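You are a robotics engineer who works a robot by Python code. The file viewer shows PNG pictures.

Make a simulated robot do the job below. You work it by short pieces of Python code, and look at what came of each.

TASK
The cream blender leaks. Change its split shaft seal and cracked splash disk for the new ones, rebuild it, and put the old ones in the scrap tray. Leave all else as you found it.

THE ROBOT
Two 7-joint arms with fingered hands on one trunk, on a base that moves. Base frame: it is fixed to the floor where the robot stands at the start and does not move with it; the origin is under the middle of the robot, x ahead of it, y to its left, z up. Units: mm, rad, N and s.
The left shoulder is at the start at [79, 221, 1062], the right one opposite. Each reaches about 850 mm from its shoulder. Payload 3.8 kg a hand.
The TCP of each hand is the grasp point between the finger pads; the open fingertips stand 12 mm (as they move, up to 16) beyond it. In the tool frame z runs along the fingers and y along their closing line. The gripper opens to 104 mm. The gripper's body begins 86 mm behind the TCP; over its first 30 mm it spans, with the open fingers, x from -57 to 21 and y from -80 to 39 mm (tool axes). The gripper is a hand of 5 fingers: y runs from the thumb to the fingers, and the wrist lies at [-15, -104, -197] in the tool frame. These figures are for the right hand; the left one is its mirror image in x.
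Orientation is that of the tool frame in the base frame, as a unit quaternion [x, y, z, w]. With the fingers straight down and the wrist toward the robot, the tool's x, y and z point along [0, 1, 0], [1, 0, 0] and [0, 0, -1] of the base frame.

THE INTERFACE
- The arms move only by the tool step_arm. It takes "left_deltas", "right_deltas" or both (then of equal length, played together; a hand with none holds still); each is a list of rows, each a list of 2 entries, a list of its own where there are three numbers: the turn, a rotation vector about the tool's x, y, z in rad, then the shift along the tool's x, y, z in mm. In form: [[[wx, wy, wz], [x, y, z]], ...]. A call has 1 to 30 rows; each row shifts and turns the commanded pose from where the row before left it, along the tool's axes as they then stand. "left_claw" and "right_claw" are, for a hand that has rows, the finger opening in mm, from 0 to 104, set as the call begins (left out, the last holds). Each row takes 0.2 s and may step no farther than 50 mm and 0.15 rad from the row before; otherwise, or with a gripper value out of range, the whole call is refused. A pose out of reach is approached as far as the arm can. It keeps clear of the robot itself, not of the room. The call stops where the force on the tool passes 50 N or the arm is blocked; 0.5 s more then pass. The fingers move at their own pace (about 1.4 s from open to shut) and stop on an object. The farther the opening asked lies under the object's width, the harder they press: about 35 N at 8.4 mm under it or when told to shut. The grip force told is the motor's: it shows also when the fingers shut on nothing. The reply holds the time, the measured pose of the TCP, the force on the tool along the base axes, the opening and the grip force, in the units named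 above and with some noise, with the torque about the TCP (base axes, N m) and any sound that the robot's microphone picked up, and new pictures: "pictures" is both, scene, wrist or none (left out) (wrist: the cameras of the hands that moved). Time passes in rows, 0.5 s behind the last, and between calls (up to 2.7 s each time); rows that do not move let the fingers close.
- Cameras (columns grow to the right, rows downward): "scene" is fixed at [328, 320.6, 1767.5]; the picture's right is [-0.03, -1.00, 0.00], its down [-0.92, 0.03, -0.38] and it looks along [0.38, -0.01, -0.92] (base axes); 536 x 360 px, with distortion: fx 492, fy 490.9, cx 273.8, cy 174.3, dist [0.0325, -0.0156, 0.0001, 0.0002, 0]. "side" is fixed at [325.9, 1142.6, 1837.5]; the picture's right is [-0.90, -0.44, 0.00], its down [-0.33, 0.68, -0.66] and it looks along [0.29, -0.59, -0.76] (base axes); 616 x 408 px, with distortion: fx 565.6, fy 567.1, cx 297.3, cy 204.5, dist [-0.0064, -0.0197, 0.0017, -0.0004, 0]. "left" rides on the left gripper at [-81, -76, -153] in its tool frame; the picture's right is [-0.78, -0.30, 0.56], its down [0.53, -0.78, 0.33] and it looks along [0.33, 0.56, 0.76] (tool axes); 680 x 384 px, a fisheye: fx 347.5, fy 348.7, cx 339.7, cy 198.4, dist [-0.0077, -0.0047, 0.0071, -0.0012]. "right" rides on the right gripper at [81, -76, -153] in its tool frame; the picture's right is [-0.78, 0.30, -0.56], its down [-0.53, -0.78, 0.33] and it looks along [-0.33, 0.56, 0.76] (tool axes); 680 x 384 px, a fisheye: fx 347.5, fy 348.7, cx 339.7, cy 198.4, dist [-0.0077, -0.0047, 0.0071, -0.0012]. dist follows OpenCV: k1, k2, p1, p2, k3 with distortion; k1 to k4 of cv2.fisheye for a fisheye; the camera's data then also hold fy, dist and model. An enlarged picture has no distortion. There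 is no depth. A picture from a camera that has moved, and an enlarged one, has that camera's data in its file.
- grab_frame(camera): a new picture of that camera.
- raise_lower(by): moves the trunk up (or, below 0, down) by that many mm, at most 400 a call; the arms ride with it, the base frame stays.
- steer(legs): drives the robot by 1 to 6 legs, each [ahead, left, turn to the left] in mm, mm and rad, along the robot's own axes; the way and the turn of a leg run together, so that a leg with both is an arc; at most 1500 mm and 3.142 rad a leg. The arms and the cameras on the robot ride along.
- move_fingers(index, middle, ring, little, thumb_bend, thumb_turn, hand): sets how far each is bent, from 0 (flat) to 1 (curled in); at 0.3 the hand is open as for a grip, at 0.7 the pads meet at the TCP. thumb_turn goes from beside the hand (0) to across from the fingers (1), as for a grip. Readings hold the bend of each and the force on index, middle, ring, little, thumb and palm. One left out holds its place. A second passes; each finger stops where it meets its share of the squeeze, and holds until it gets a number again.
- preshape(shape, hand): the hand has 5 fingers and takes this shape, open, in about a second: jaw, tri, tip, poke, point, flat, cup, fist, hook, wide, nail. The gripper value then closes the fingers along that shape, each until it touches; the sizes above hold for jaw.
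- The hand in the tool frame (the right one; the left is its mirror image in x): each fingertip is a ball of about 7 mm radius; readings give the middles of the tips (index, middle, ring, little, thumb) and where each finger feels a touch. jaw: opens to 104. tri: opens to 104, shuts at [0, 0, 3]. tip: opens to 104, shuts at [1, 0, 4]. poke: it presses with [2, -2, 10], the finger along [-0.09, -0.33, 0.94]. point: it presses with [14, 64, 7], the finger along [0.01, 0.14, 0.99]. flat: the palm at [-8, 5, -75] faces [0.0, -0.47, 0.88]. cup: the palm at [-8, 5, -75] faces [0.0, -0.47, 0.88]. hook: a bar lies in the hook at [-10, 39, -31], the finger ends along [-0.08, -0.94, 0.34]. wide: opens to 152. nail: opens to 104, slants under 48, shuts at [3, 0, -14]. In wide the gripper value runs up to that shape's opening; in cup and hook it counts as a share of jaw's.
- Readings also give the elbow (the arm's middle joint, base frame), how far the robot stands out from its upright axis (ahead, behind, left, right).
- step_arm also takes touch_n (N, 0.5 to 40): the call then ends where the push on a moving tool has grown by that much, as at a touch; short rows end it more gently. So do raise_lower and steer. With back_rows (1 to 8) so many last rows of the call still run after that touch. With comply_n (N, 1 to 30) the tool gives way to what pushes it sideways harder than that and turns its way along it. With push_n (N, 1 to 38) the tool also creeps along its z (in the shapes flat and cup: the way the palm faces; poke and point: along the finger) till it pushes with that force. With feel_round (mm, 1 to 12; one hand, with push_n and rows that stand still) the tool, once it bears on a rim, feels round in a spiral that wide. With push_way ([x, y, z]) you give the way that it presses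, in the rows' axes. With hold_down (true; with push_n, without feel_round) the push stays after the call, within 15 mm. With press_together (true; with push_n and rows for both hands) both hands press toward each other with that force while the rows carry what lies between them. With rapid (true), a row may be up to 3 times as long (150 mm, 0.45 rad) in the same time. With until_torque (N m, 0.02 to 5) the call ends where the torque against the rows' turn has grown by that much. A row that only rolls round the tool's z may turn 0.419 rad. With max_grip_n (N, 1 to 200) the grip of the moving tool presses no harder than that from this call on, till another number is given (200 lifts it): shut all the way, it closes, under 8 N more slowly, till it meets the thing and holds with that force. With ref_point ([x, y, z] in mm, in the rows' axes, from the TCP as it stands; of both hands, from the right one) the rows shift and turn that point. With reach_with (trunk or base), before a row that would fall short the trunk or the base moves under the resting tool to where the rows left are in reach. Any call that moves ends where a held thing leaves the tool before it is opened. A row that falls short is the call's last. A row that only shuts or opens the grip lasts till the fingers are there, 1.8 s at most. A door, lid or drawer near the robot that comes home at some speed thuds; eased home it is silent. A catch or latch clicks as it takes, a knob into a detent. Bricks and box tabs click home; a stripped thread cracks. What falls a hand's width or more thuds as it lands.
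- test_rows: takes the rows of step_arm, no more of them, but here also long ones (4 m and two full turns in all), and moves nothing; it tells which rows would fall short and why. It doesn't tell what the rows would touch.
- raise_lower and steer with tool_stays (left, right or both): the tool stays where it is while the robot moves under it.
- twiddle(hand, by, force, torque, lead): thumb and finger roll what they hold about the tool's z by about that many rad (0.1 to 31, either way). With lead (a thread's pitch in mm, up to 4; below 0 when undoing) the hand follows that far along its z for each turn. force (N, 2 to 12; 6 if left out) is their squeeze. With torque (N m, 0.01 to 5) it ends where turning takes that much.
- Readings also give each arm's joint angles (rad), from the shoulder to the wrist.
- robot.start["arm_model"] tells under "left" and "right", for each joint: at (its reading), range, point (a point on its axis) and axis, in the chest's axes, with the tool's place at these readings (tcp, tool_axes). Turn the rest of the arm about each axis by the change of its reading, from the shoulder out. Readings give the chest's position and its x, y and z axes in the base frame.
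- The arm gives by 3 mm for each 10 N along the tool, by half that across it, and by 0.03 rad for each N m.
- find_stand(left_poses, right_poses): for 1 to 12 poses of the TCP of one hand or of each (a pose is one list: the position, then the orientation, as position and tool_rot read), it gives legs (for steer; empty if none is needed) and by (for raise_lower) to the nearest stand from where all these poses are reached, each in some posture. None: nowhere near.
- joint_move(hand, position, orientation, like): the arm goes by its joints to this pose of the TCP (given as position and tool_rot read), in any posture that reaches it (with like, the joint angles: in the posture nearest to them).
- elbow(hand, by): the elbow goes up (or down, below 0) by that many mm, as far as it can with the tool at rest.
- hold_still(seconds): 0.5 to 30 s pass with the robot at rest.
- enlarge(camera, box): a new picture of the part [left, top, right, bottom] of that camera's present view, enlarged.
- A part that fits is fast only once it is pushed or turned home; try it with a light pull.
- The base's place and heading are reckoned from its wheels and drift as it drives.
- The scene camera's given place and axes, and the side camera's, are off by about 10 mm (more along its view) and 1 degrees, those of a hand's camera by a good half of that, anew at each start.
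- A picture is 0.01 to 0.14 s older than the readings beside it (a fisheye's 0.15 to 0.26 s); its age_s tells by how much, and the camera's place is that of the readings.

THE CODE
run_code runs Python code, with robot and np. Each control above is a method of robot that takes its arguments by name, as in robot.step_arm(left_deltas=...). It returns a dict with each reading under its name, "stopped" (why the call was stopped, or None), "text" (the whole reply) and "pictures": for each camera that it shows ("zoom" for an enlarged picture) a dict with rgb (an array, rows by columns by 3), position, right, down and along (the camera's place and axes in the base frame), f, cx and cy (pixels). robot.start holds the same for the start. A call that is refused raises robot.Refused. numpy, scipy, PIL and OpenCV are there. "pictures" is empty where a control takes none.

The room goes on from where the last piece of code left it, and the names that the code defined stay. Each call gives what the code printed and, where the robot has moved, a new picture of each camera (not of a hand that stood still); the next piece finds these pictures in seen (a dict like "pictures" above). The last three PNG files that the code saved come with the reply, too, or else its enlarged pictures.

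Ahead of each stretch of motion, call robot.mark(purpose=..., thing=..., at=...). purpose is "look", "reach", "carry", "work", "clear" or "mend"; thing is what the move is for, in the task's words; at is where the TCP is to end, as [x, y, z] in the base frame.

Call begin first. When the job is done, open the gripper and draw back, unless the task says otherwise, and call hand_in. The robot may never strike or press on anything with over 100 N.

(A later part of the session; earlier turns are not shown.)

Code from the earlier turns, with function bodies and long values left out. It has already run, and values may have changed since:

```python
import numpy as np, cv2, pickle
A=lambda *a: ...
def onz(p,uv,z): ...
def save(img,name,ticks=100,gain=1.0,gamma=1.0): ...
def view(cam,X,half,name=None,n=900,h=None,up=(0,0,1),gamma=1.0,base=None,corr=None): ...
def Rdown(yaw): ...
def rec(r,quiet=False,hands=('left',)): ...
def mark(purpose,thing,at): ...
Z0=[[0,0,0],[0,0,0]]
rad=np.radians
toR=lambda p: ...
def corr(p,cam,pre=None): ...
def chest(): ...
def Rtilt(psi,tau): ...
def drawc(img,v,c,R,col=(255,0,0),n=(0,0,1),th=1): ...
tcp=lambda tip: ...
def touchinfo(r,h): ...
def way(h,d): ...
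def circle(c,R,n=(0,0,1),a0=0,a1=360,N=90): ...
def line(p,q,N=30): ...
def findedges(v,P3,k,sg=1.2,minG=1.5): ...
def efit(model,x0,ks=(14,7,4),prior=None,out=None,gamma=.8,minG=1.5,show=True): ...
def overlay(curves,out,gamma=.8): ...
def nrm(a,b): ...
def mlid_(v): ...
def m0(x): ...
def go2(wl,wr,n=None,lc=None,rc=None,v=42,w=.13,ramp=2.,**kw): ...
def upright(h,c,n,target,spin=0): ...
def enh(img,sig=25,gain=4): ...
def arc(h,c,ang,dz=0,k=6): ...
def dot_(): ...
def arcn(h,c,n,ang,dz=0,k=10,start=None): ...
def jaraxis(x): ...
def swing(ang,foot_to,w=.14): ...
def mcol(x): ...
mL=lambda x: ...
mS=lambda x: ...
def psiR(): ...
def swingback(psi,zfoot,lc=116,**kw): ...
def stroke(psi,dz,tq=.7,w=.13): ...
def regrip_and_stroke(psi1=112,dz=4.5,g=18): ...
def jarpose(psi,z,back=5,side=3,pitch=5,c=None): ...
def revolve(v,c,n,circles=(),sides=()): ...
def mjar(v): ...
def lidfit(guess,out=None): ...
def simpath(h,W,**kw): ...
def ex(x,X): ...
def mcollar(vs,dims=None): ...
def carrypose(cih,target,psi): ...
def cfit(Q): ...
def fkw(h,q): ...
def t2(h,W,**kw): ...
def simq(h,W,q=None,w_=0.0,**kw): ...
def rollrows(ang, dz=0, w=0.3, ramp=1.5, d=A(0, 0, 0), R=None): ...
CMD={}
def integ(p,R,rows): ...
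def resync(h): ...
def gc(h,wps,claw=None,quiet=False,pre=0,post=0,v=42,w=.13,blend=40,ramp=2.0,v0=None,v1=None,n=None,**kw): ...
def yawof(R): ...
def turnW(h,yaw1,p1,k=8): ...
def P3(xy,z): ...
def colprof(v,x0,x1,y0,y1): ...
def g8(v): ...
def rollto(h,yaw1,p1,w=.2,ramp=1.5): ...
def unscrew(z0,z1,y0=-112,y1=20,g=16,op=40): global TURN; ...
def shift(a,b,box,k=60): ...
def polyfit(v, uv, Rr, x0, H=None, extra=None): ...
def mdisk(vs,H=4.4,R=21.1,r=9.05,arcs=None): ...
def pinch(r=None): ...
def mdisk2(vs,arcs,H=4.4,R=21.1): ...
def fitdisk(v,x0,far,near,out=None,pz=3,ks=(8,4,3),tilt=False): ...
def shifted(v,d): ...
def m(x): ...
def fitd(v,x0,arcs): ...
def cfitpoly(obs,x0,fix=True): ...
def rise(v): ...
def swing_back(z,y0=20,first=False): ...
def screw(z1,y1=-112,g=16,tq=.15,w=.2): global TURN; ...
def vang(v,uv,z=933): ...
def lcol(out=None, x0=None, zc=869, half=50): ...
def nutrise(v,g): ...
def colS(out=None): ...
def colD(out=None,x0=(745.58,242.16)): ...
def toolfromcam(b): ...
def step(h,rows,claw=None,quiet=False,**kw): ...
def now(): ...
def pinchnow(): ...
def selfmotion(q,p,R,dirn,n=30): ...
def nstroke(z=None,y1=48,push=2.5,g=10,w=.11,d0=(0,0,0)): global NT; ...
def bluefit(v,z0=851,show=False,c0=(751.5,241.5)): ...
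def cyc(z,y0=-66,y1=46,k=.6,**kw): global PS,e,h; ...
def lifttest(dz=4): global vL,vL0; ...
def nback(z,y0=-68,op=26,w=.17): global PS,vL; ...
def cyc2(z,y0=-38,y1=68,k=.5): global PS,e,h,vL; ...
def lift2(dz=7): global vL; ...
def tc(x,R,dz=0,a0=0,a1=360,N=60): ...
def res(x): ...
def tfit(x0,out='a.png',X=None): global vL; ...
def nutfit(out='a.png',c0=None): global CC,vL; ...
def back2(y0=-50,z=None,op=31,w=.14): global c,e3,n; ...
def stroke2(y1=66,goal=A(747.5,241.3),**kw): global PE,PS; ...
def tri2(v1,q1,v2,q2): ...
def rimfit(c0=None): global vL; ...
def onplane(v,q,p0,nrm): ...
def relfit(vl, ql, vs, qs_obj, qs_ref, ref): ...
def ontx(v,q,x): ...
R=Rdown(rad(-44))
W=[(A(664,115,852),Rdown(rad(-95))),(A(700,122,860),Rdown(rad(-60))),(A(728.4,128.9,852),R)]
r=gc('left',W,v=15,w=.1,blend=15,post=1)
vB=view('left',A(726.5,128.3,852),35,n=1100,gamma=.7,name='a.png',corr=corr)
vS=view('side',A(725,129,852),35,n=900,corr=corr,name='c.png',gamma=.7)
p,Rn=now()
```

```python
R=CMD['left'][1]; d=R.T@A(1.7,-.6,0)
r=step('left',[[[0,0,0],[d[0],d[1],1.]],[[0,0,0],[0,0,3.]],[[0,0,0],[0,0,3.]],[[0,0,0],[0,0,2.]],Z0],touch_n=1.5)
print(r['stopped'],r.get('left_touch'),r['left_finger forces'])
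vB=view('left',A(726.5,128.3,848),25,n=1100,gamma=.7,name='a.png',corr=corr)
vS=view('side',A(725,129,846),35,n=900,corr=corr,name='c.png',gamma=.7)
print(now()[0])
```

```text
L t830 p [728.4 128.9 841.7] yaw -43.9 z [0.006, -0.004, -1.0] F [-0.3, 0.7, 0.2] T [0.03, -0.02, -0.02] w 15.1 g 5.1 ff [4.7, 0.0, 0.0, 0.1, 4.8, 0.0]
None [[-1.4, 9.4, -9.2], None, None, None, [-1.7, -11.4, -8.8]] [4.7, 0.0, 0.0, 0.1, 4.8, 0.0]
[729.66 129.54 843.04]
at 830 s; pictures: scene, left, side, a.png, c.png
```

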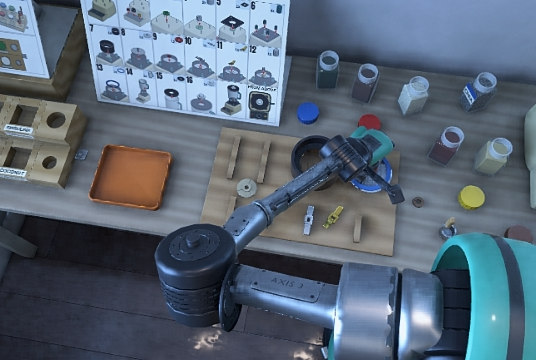

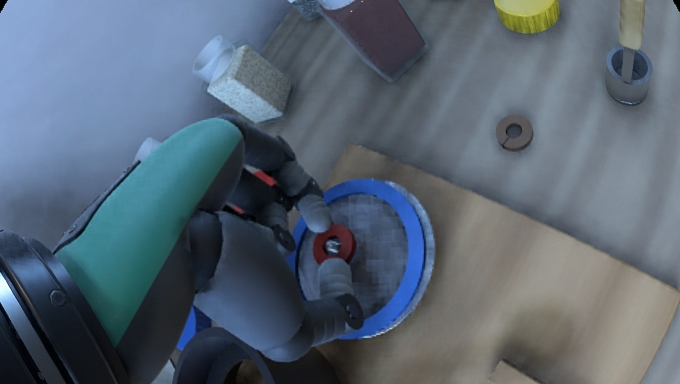

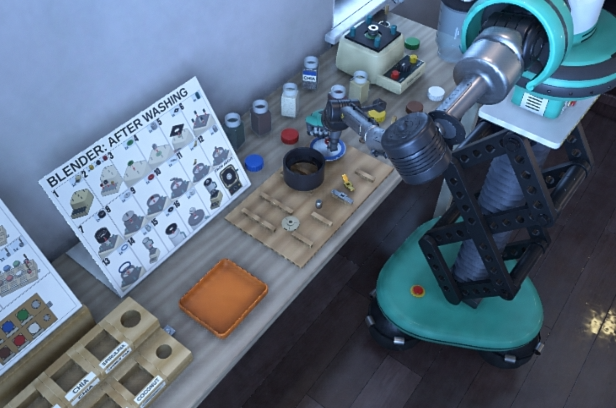

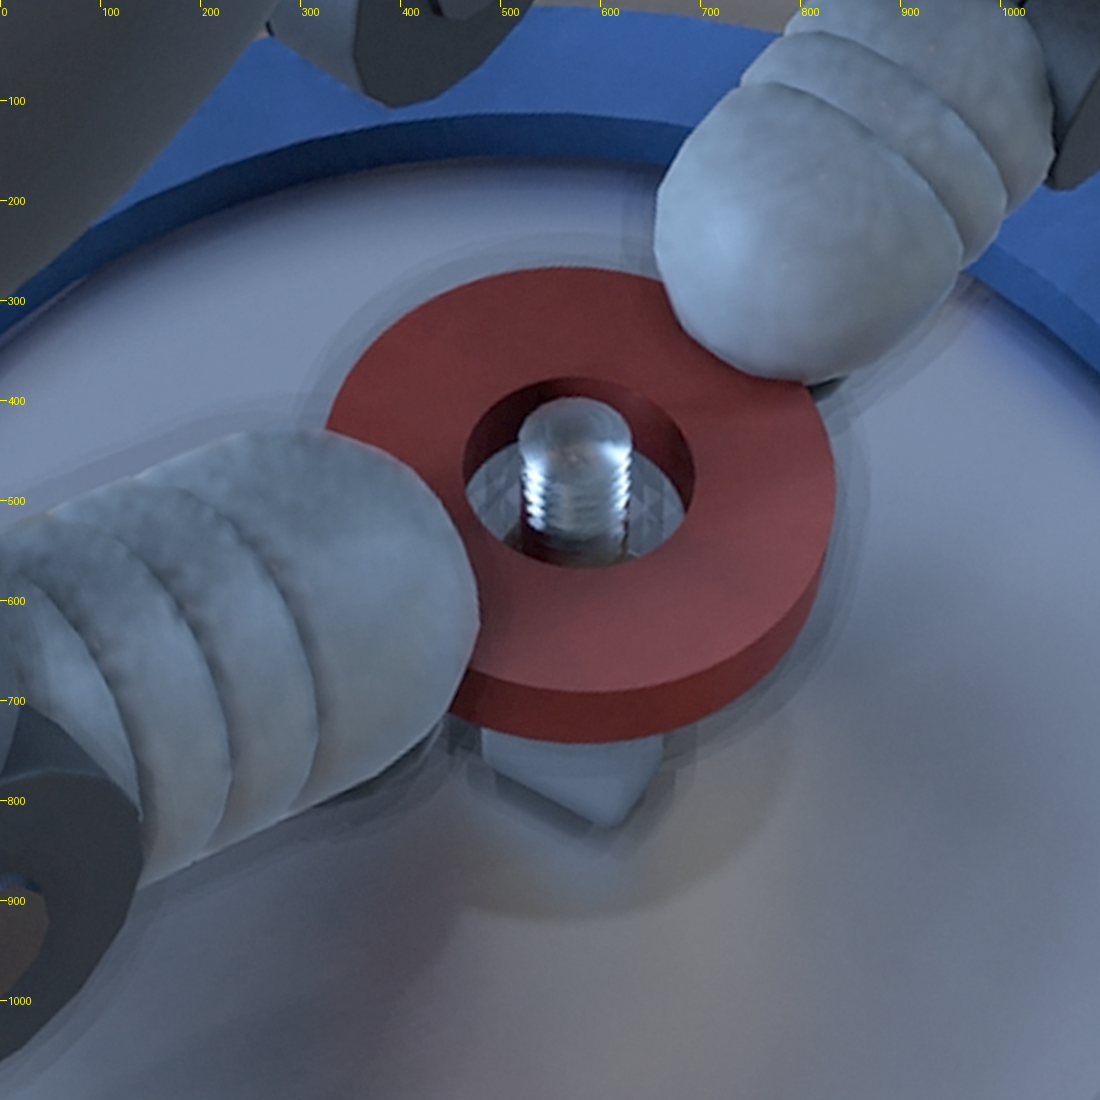

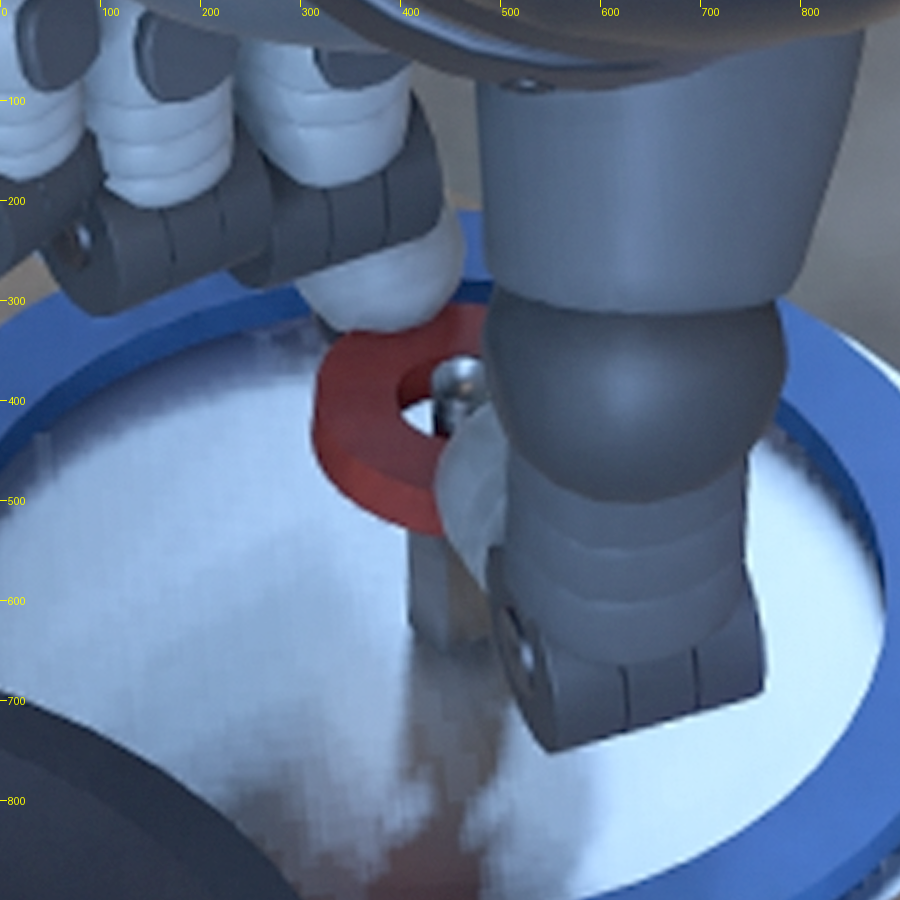

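```python
mark('carry','new shaft seal',[729,129,823.5])
r=step('left',[[[0,0,0],[0,0,1.5]]]*5+[[[0,0,0],[0,0,2.5]]]*3+[[[0,0,0],[0,0,1.2]]]*6,touch_n=1.5)
print(r['stopped'],r.get('left_touch'),r['left_finger forces'])
vB=view('left',A(726.5,128.3,836),45,n=1100,gamma=.7,name='a.png',corr=corr)
vS=view('side',A(725,129,836),50,n=900,corr=corr,name='c.png',gamma=.7)
print(now()[0])
```

```text
L t833 p [730.  130.2 823.2] yaw -44.1 z [-0.004, -0.002, -1.0] F [-0.1, 0.4, 1.0] T [0.0, 0.04, -0.01] w 15.8 g 5.3 ff [6.6, 0.0, 0.0, 0.1, 6.8, 0.0]
   stopped: stopped in row 14 (left hand): the force on the tool changed by as much as was asked; the commanded pose now lies on the row's line, as far along as the tool got []
stopped in row 14 (left hand): the force on the tool changed by as much as was asked; the commanded pose now lies on the row's line, as far along as the tool got [[-2.3, 9.8, -10.1], None, None, None, [-1.8, -12.7, -9.7]] [6.6, 0.0, 0.0, 0.1, 6.8, 0.0]
[728.79 130.8  822.95]
at 833 s; pictures: scene, left, side, a.png, c.png
```

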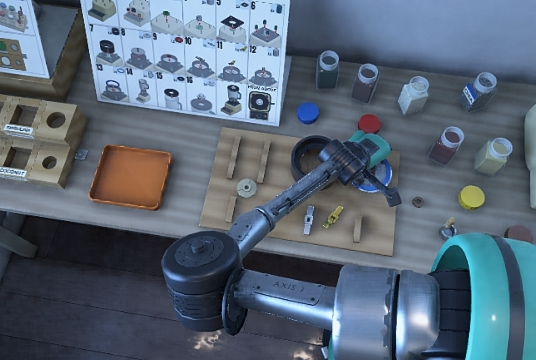

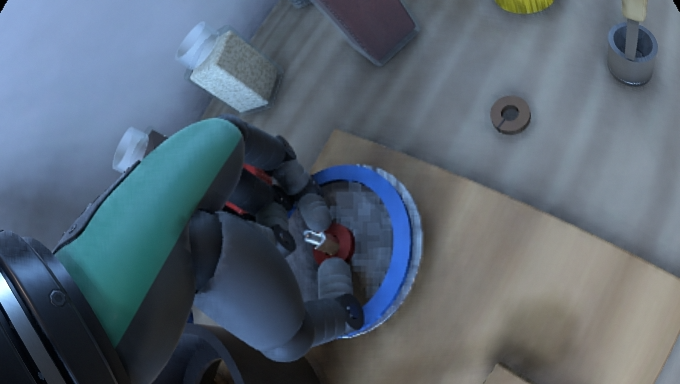

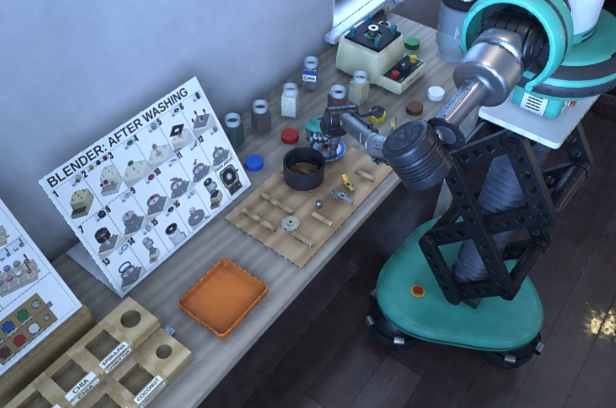

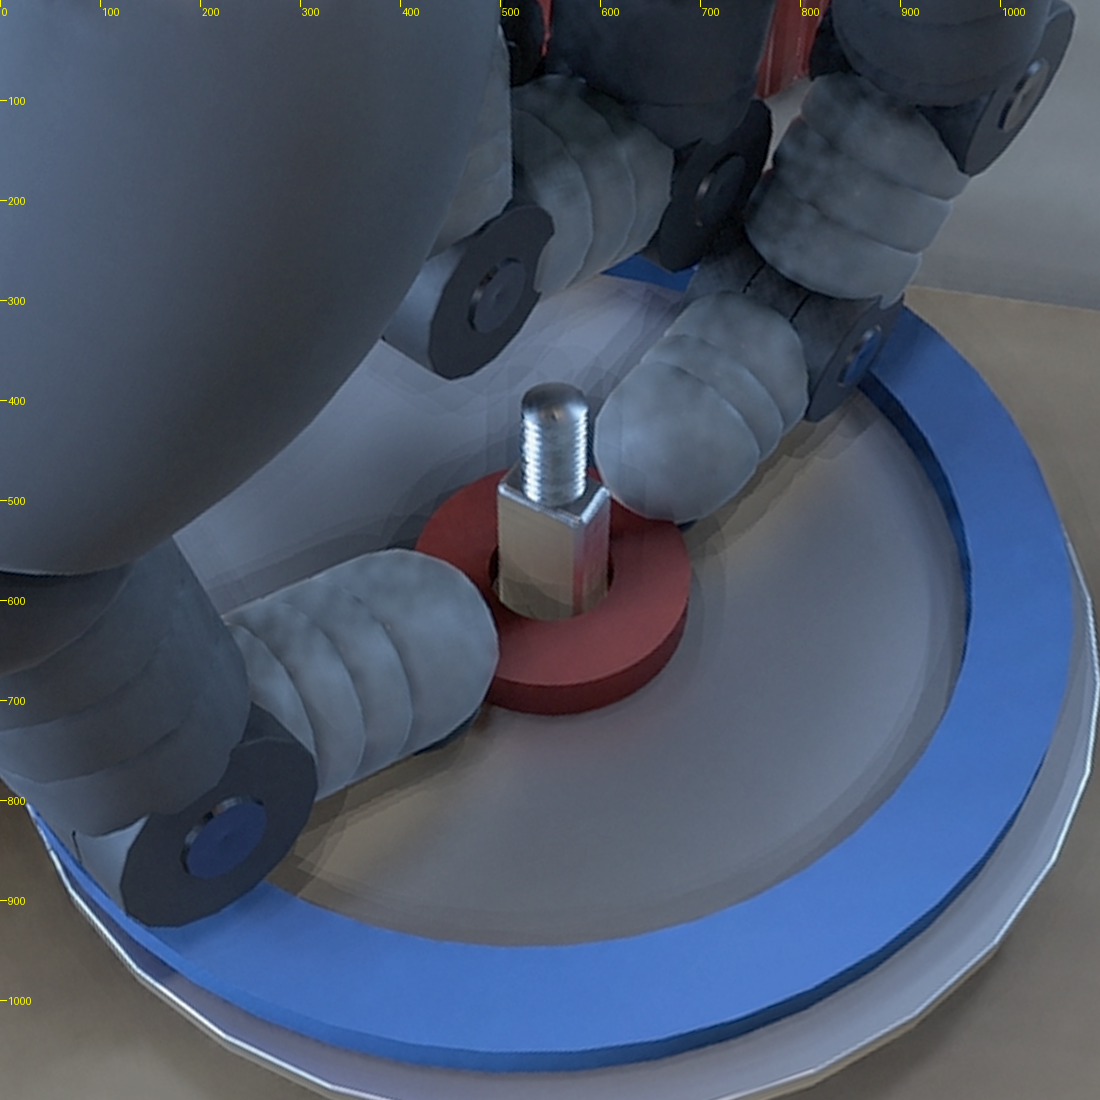

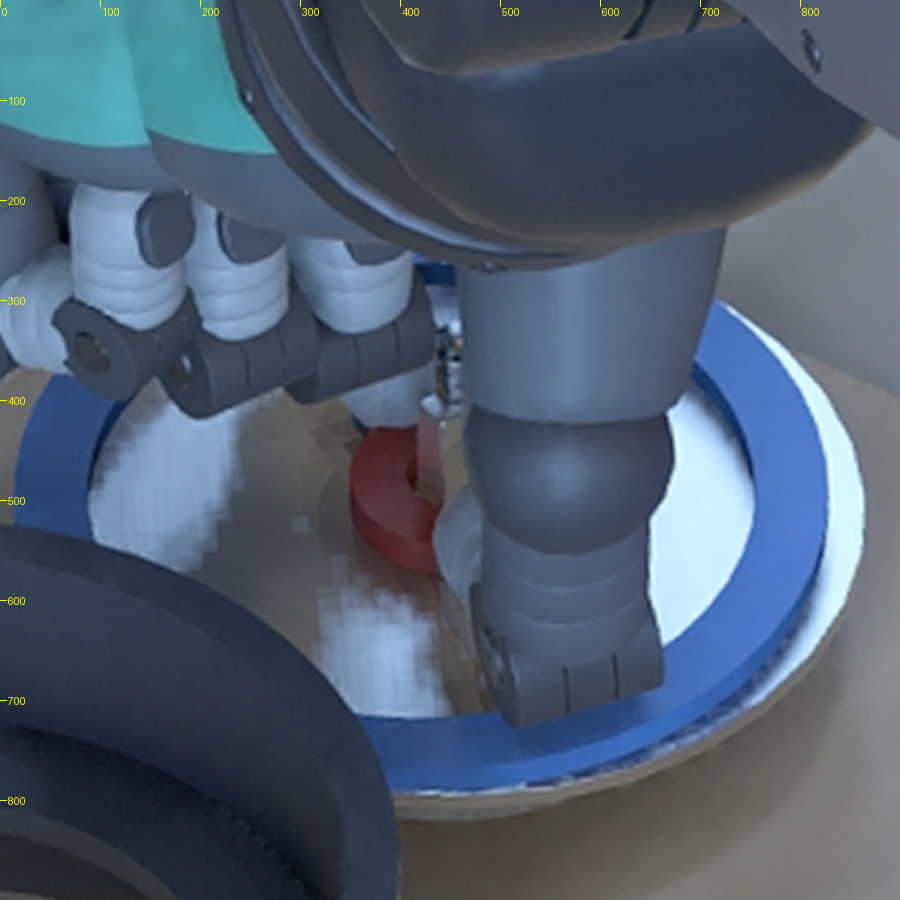

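```python
mark('clear','new shaft seal',[728,129,853])
r=step('left',[Z0,Z0]+[[[0,0,0],[0,0,-d]] for d in (3,6,8,7,5,2)],claw=28)
r=rec(robot.preshape(shape='tip',hand='left'))
print(r['left_fingertips'])
vB=view('left',A(726.5,128.3,832),60,n=1200,gamma=.7,name='a.png',corr=corr)
vS=view('side',A(725,129,834),60,n=900,corr=corr,name='c.png',gamma=.7)
print(now()[0],CMD['left'][0])
```

```text
L t836 p [729.4 129.7 855.5] yaw -44.1 z [-0.002, -0.001, -1.0] F [0.1, -1.0, -0.6] T [0.02, 0.0, -0.05] w 27.5 g 0.0 ff [0.0, 0.0, 0.1, 0.0, 0.1, 0.1]
L t836 p [729.3 129.6 855.2] yaw -44.1 z [-0.002, -0.001, -1.0] F [-0.3, -0.7, -0.5] T [-0.01, 0.0, 0.0] w 92.5 g 0.0 ff [0.0, 0.0, 0.1, 0.1, 0.1, 0.0]
[[0.3, 57.2, 2.2], [7.0, -3.8, -46.7], [25.0, -7.4, -54.4], [37.0, -8.2, -62.2], [-0.9, -58.6, 2.0]]
[728.5  130.48 855.79] [730.11 130.25 854.2 ]
at 842 s; pictures: scene, left, side, a.png, c.png
```

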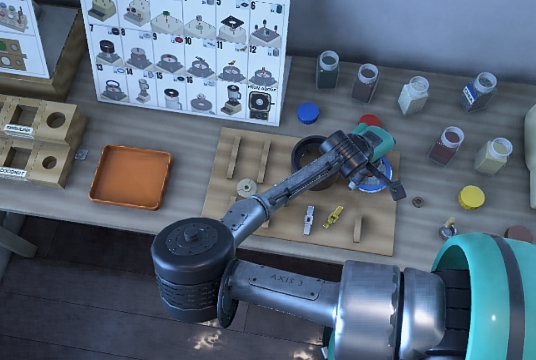

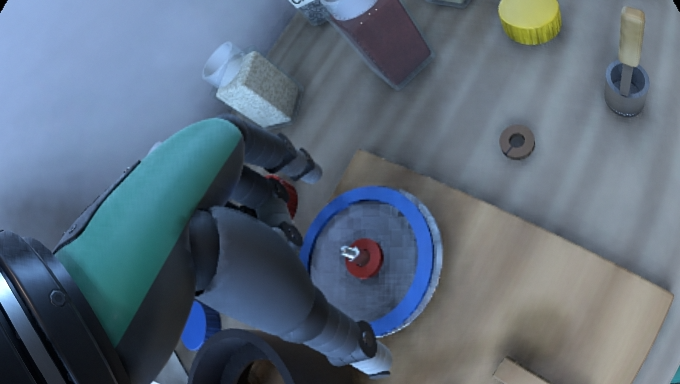

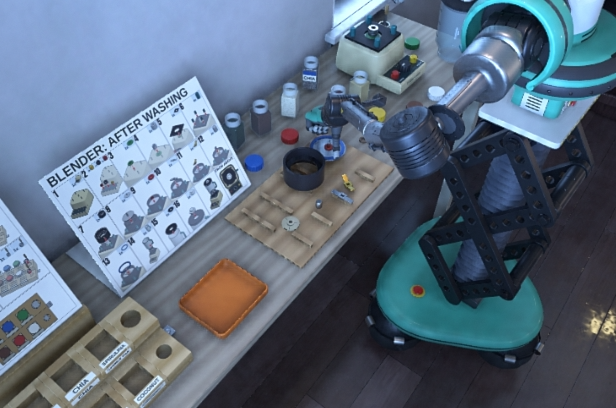

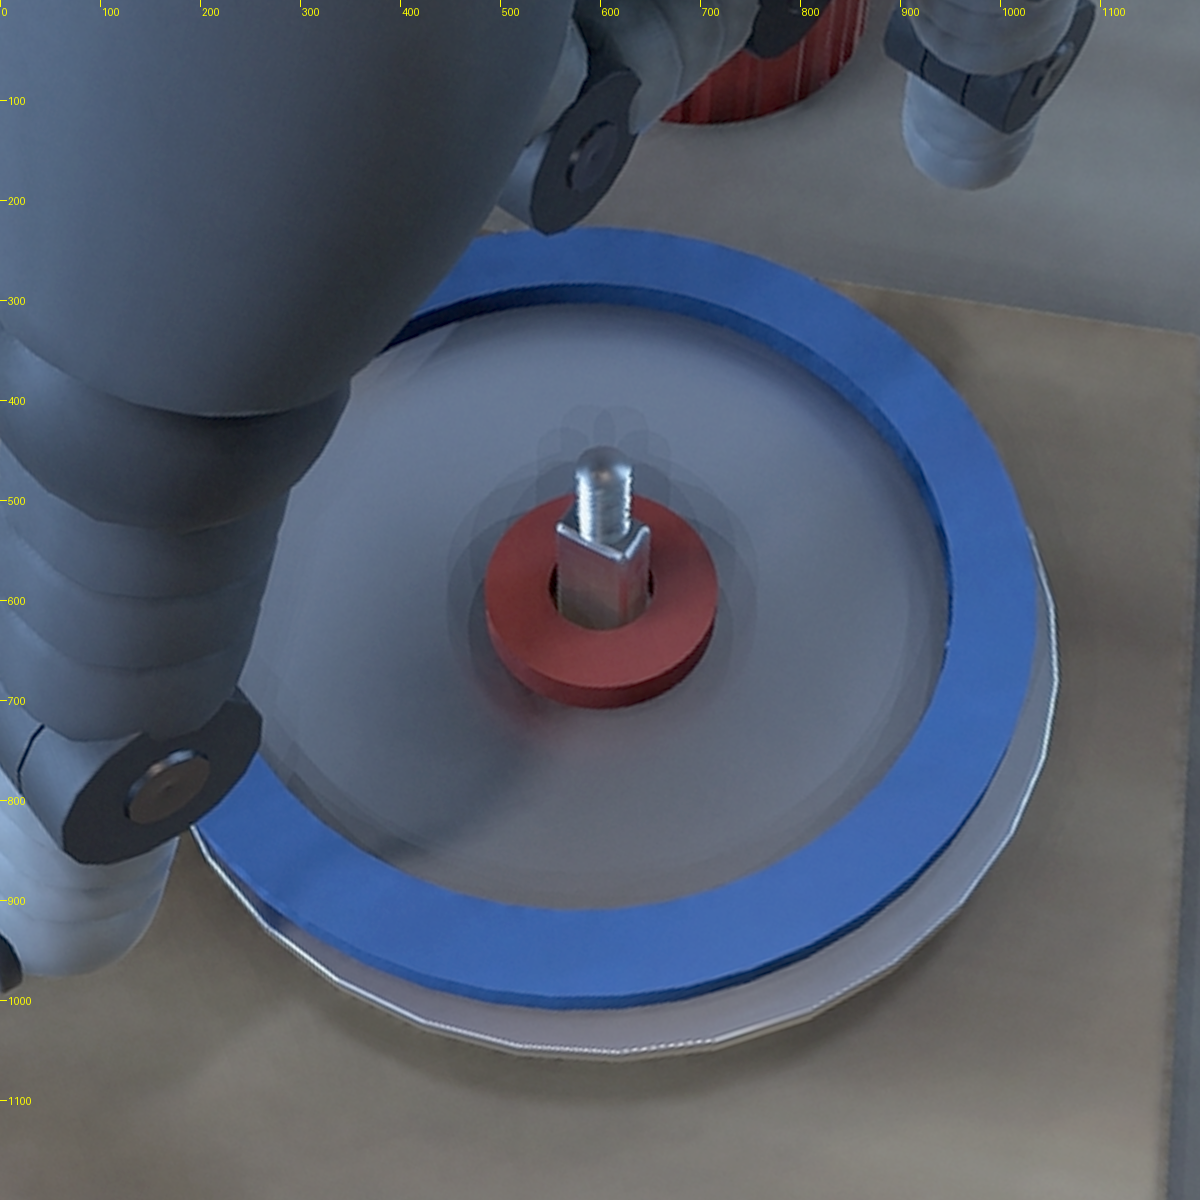

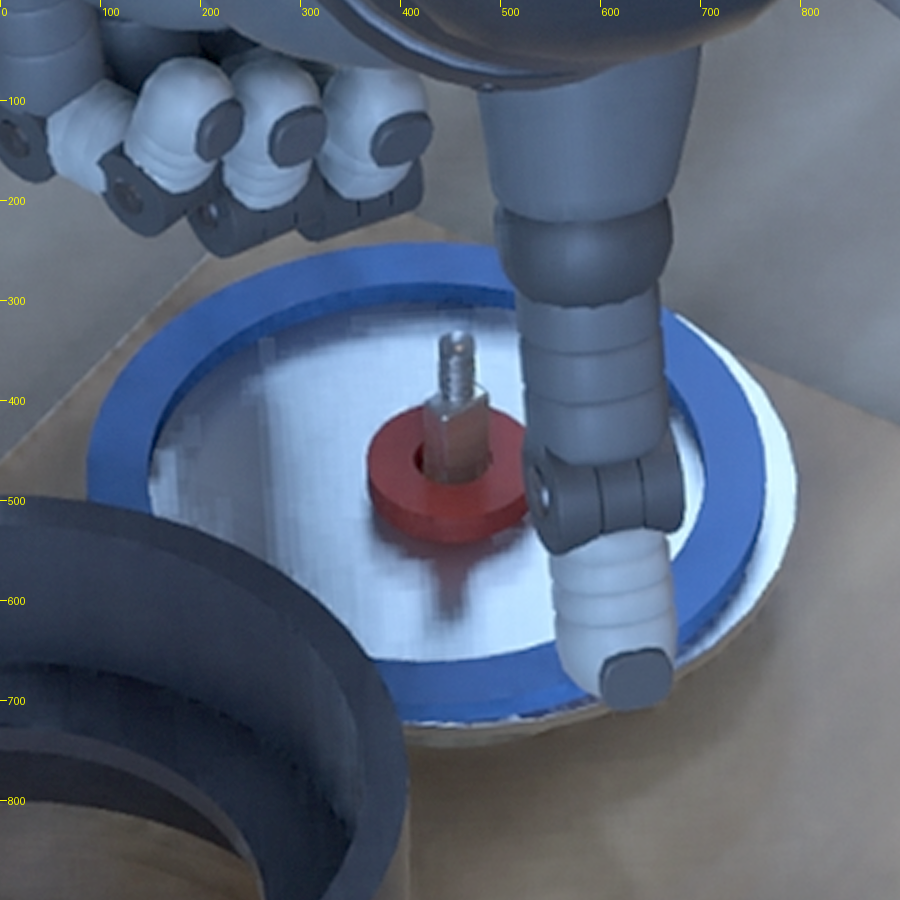

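```python
def gfit(g0,s0,out='a.png',half=60):
    global vB
    vB=view('left',A(726.5,128.3,832),half,n=1200,gamma=.7,corr=corr)
    az=np.degrees(np.arctan2(128.3-vB['position'][1],726.5-vB['position'][0]))
    g=efit(lambda x:[(vB,circle(P3(x[:2],832.2),x[2],a0=az-215,a1=az-15,N=90)),(vB,circle(P3(x[:2],832.2),x[3],a0=az-140,a1=az-15,N=70))],np.r_[g0,37.1,45.3],ks=(12,6,3),show=False)
    s=efit(lambda x:[(vB,circle(P3(x[:2],828.5),45.7,a0=az-215,a1=az-90,N=90))],A(s0),ks=(12,6,3),show=False)
    im=g8(vB).copy(); drawc(im,vB,P3(g[:2],832.2),g[2]); drawc(im,vB,P3(g[:2],832.2),g[3]); drawc(im,vB,P3(s,828.5),45.7,col=(0,255,0)); drawc(im,vB,P3(s,832.5),11.45,col=(0,255,0)); save(im,out)
    d=g[:2]-s; print('gasket',g,'plate',s,'off',d,np.linalg.norm(d),np.degrees(np.arctan2(d[1],d[0]))); return g[:2],s
print(onz(vB,A([[602.,590.]]),832.5))
g,s=gfit(A(730.3,130.3),A(727.3,128.2))
```

```text
[[727.31 128.05 832.5 ]]
gasket [730.37 130.11  37.27  45.59] plate [726.61 127.96] off [3.76 2.14] 4.329899773134313 29.68977258208027
at 845 s; pictures: a.png
```

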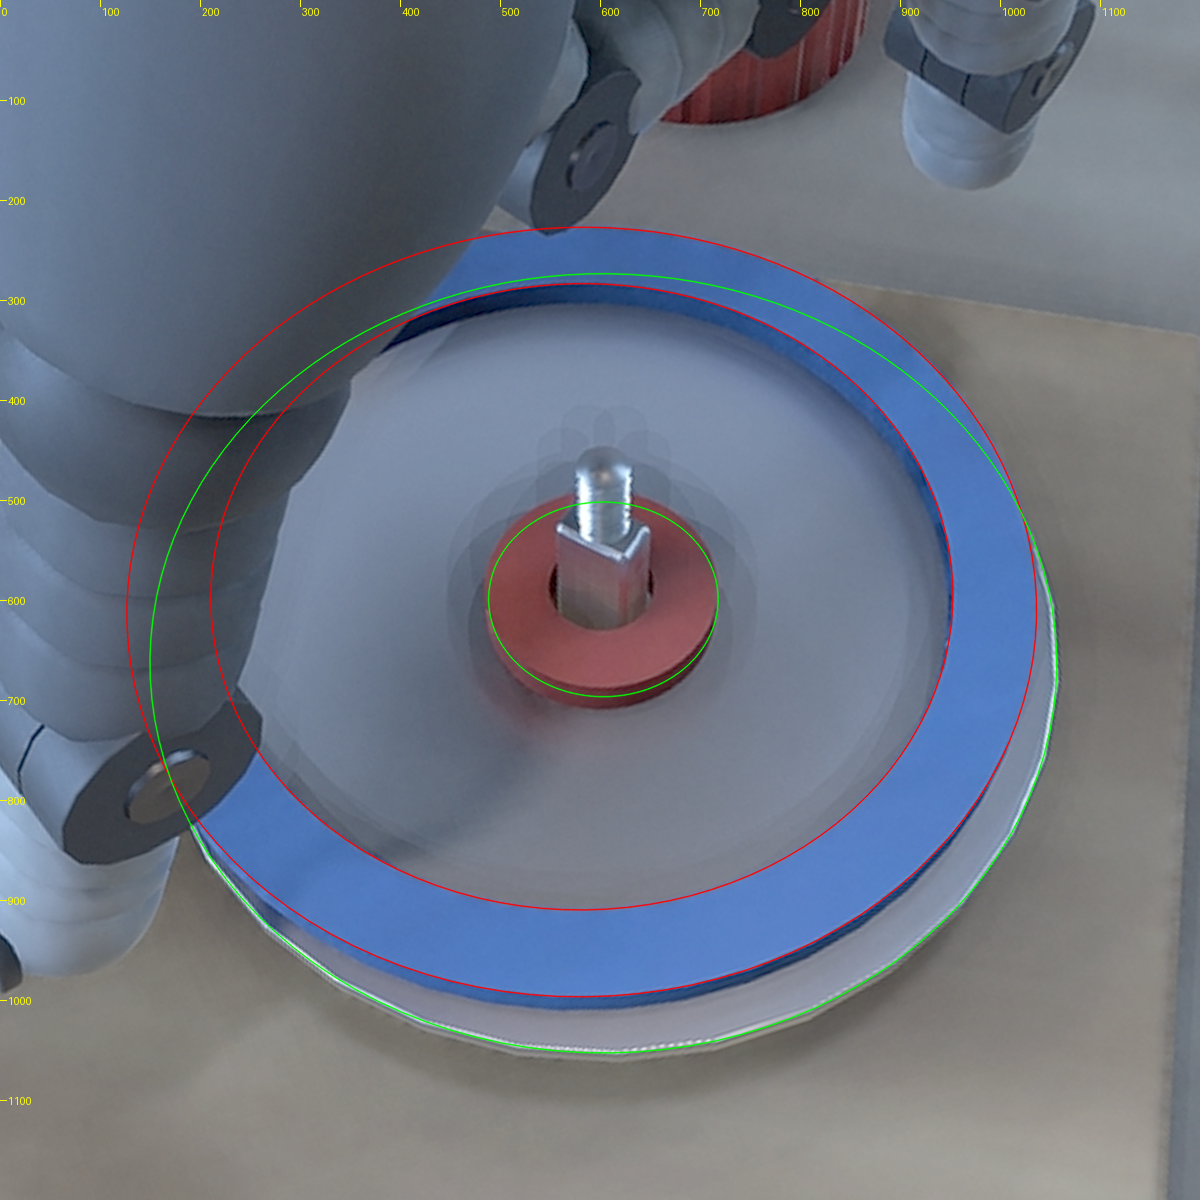

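```python
u=A(np.cos(rad(215.5)),np.sin(rad(215.5)))
R=Rdown(rad(-54.5)); P=A(727.3,128.05)+22*u+A(1.,0)
mark('mend','blue gasket (centre it on the plate)',[*(P+8*u),842])
r=gc('left',[(P3(P,854),R),(P3(P,845),R)],claw=8,n=8,blend=5,post=1)
print(r['left_fingertips'],pinchnow())
vB=view('left',A(720,123,835),55,n=1100,gamma=.7,name='a.png',corr=corr)
vS=view('side',A(720,125,836),60,n=900,corr=corr,name='c.png',gamma=.7)
```

```text
L t848 p [710.3 114.9 845.6] yaw -54.3 z [0.007, -0.002, -1.0] F [-0.1, 0.7, 0.3] T [-0.03, 0.02, -0.03] w 6.5 g 0.0 ff [0.0, 0.0, 0.1, 0.0, 0.0, 0.0]
[[-0.6, 11.3, 4.0], [9.2, -2.9, -47.9], [25.0, -7.4, -54.4], [36.0, -8.1, -62.1], [0.1, -12.8, 3.1]] [709.27 116.21 840.83]
at 848 s; pictures: scene, left, side, a.png, c.png
```

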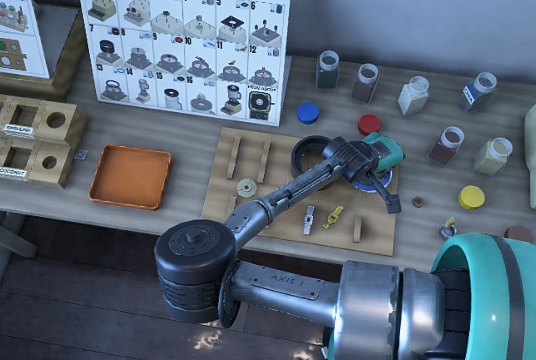

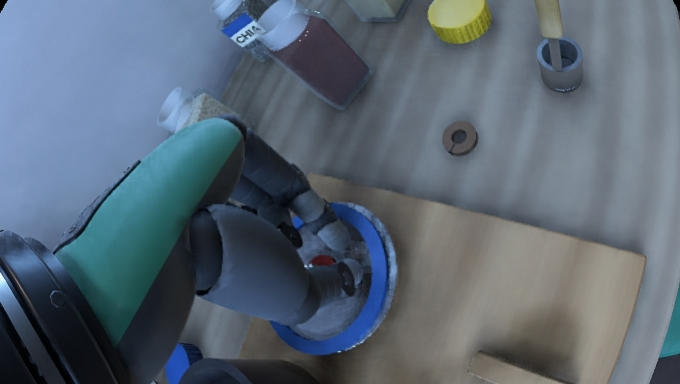

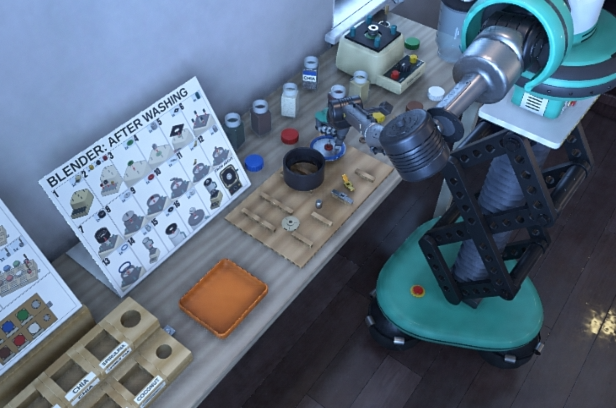

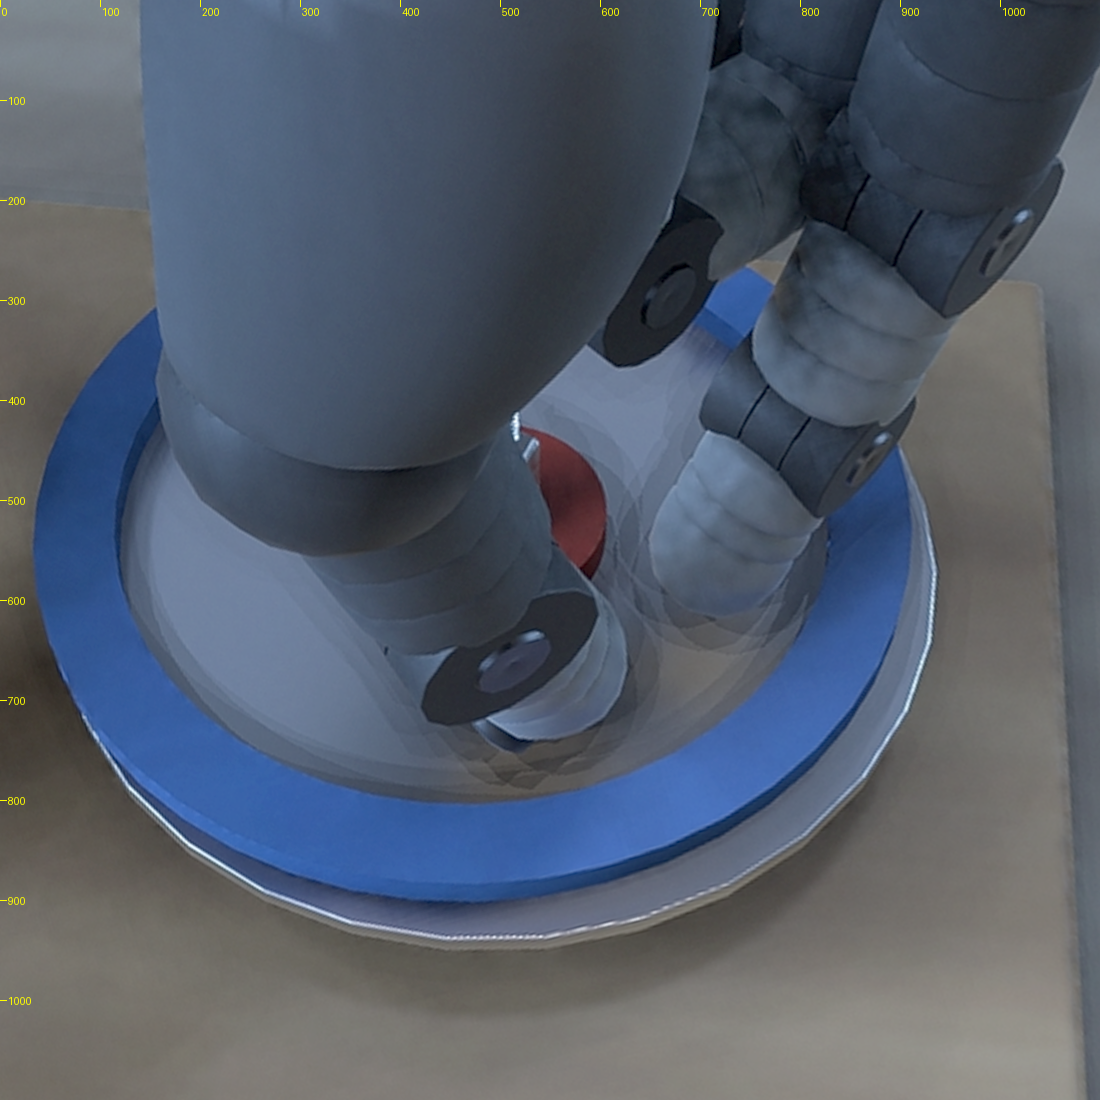

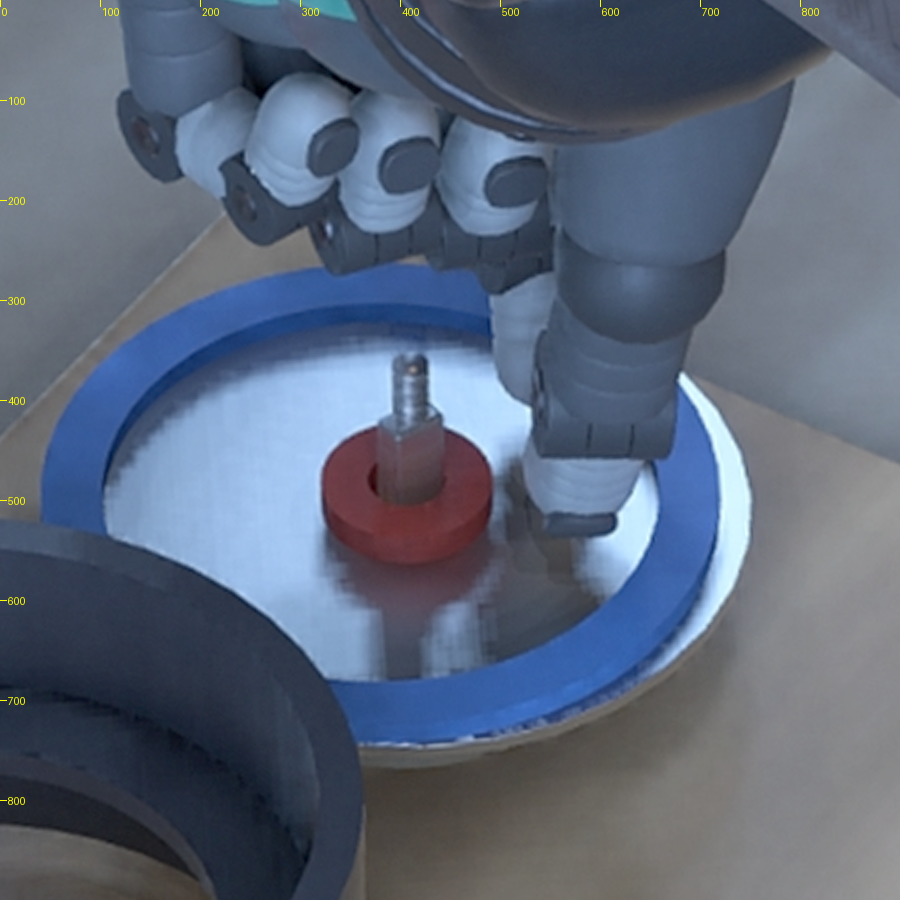

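```python
r=step('left',[[[0,0,0],[0,0,1.]]]*7,touch_n=1.0)
print(r.get('left_touch'),r['left_finger forces'],now()[0],pinchnow())
def gfit(g0,s0,out='a.png',half=60):
    global vB
    vB=view('left',A(726.5,128.3,832),half,n=1200,gamma=.7,corr=corr)
    az=np.degrees(np.arctan2(128.3-vB['position'][1],726.5-vB['position'][0]))
    g=efit(lambda x:[(vB,circle(P3(x[:2],832.2),37.2,a0=az-290,a1=az-105,N=110)),(vB,circle(P3(x[:2],832.2),45.5,a0=az-290,a1=az-235,N=30)),(vB,circle(P3(x[:2],832.2),45.5,a0=az-120,a1=az-90,N=20))],A(g0),ks=(12,6,3),show=False)
    s=efit(lambda x:[(vB,circle(P3(x[:2],828.5),46.1,a0=az-225,a1=az-90,N=90))],A(s0),ks=(8,5,3),show=False)
    im=g8(vB).copy(); drawc(im,vB,P3(g[:2],832.2),37.2); drawc(im,vB,P3(g[:2],832.2),45.5); drawc(im,vB,P3(s,828.5),46.1,col=(0,255,0)); drawc(im,vB,P3(s,832.5),11.45,col=(0,255,0)); save(im,out)
    d=g[:2]-s; print('gasket',g,'plate',s,'off',d,np.linalg.norm(d),np.degrees(np.arctan2(d[1],d[0]))); return g[:2],s
g,s=gfit(A(730.3,130.3),A(727.3,128.2))
vS=view('side',A(720,125,836),60,n=900,corr=corr,name='c.png',gamma=.7)
```

```text
L t849 p [708.6 114.1 842.7] yaw -54.3 z [0.007, -0.002, -1.0] F [0.6, -0.1, 0.5] T [0.01, 0.04, 0.03] w 7.6 g 0.1 ff [0.7, 0.0, 0.1, 0.2, 0.0, 0.0]
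   stopped: stopped in row 6 (left hand): the force on the tool changed by as much as was asked; the commanded pose now lies on the row's line, as far along as the tool got []
[[-5.0, 13.2, 12.5], None, None, None, None] [0.7, 0.0, 0.1, 0.2, 0.0, 0.0] [709.31 116.08 840.96] [708.7  116.54 837.41]
gasket [730.04 130.2 ] plate [727.16 128.25] off [2.88 1.95] 3.474368721227259 34.050221597103004
at 849 s; pictures: scene, left, side, a.png, c.png
```

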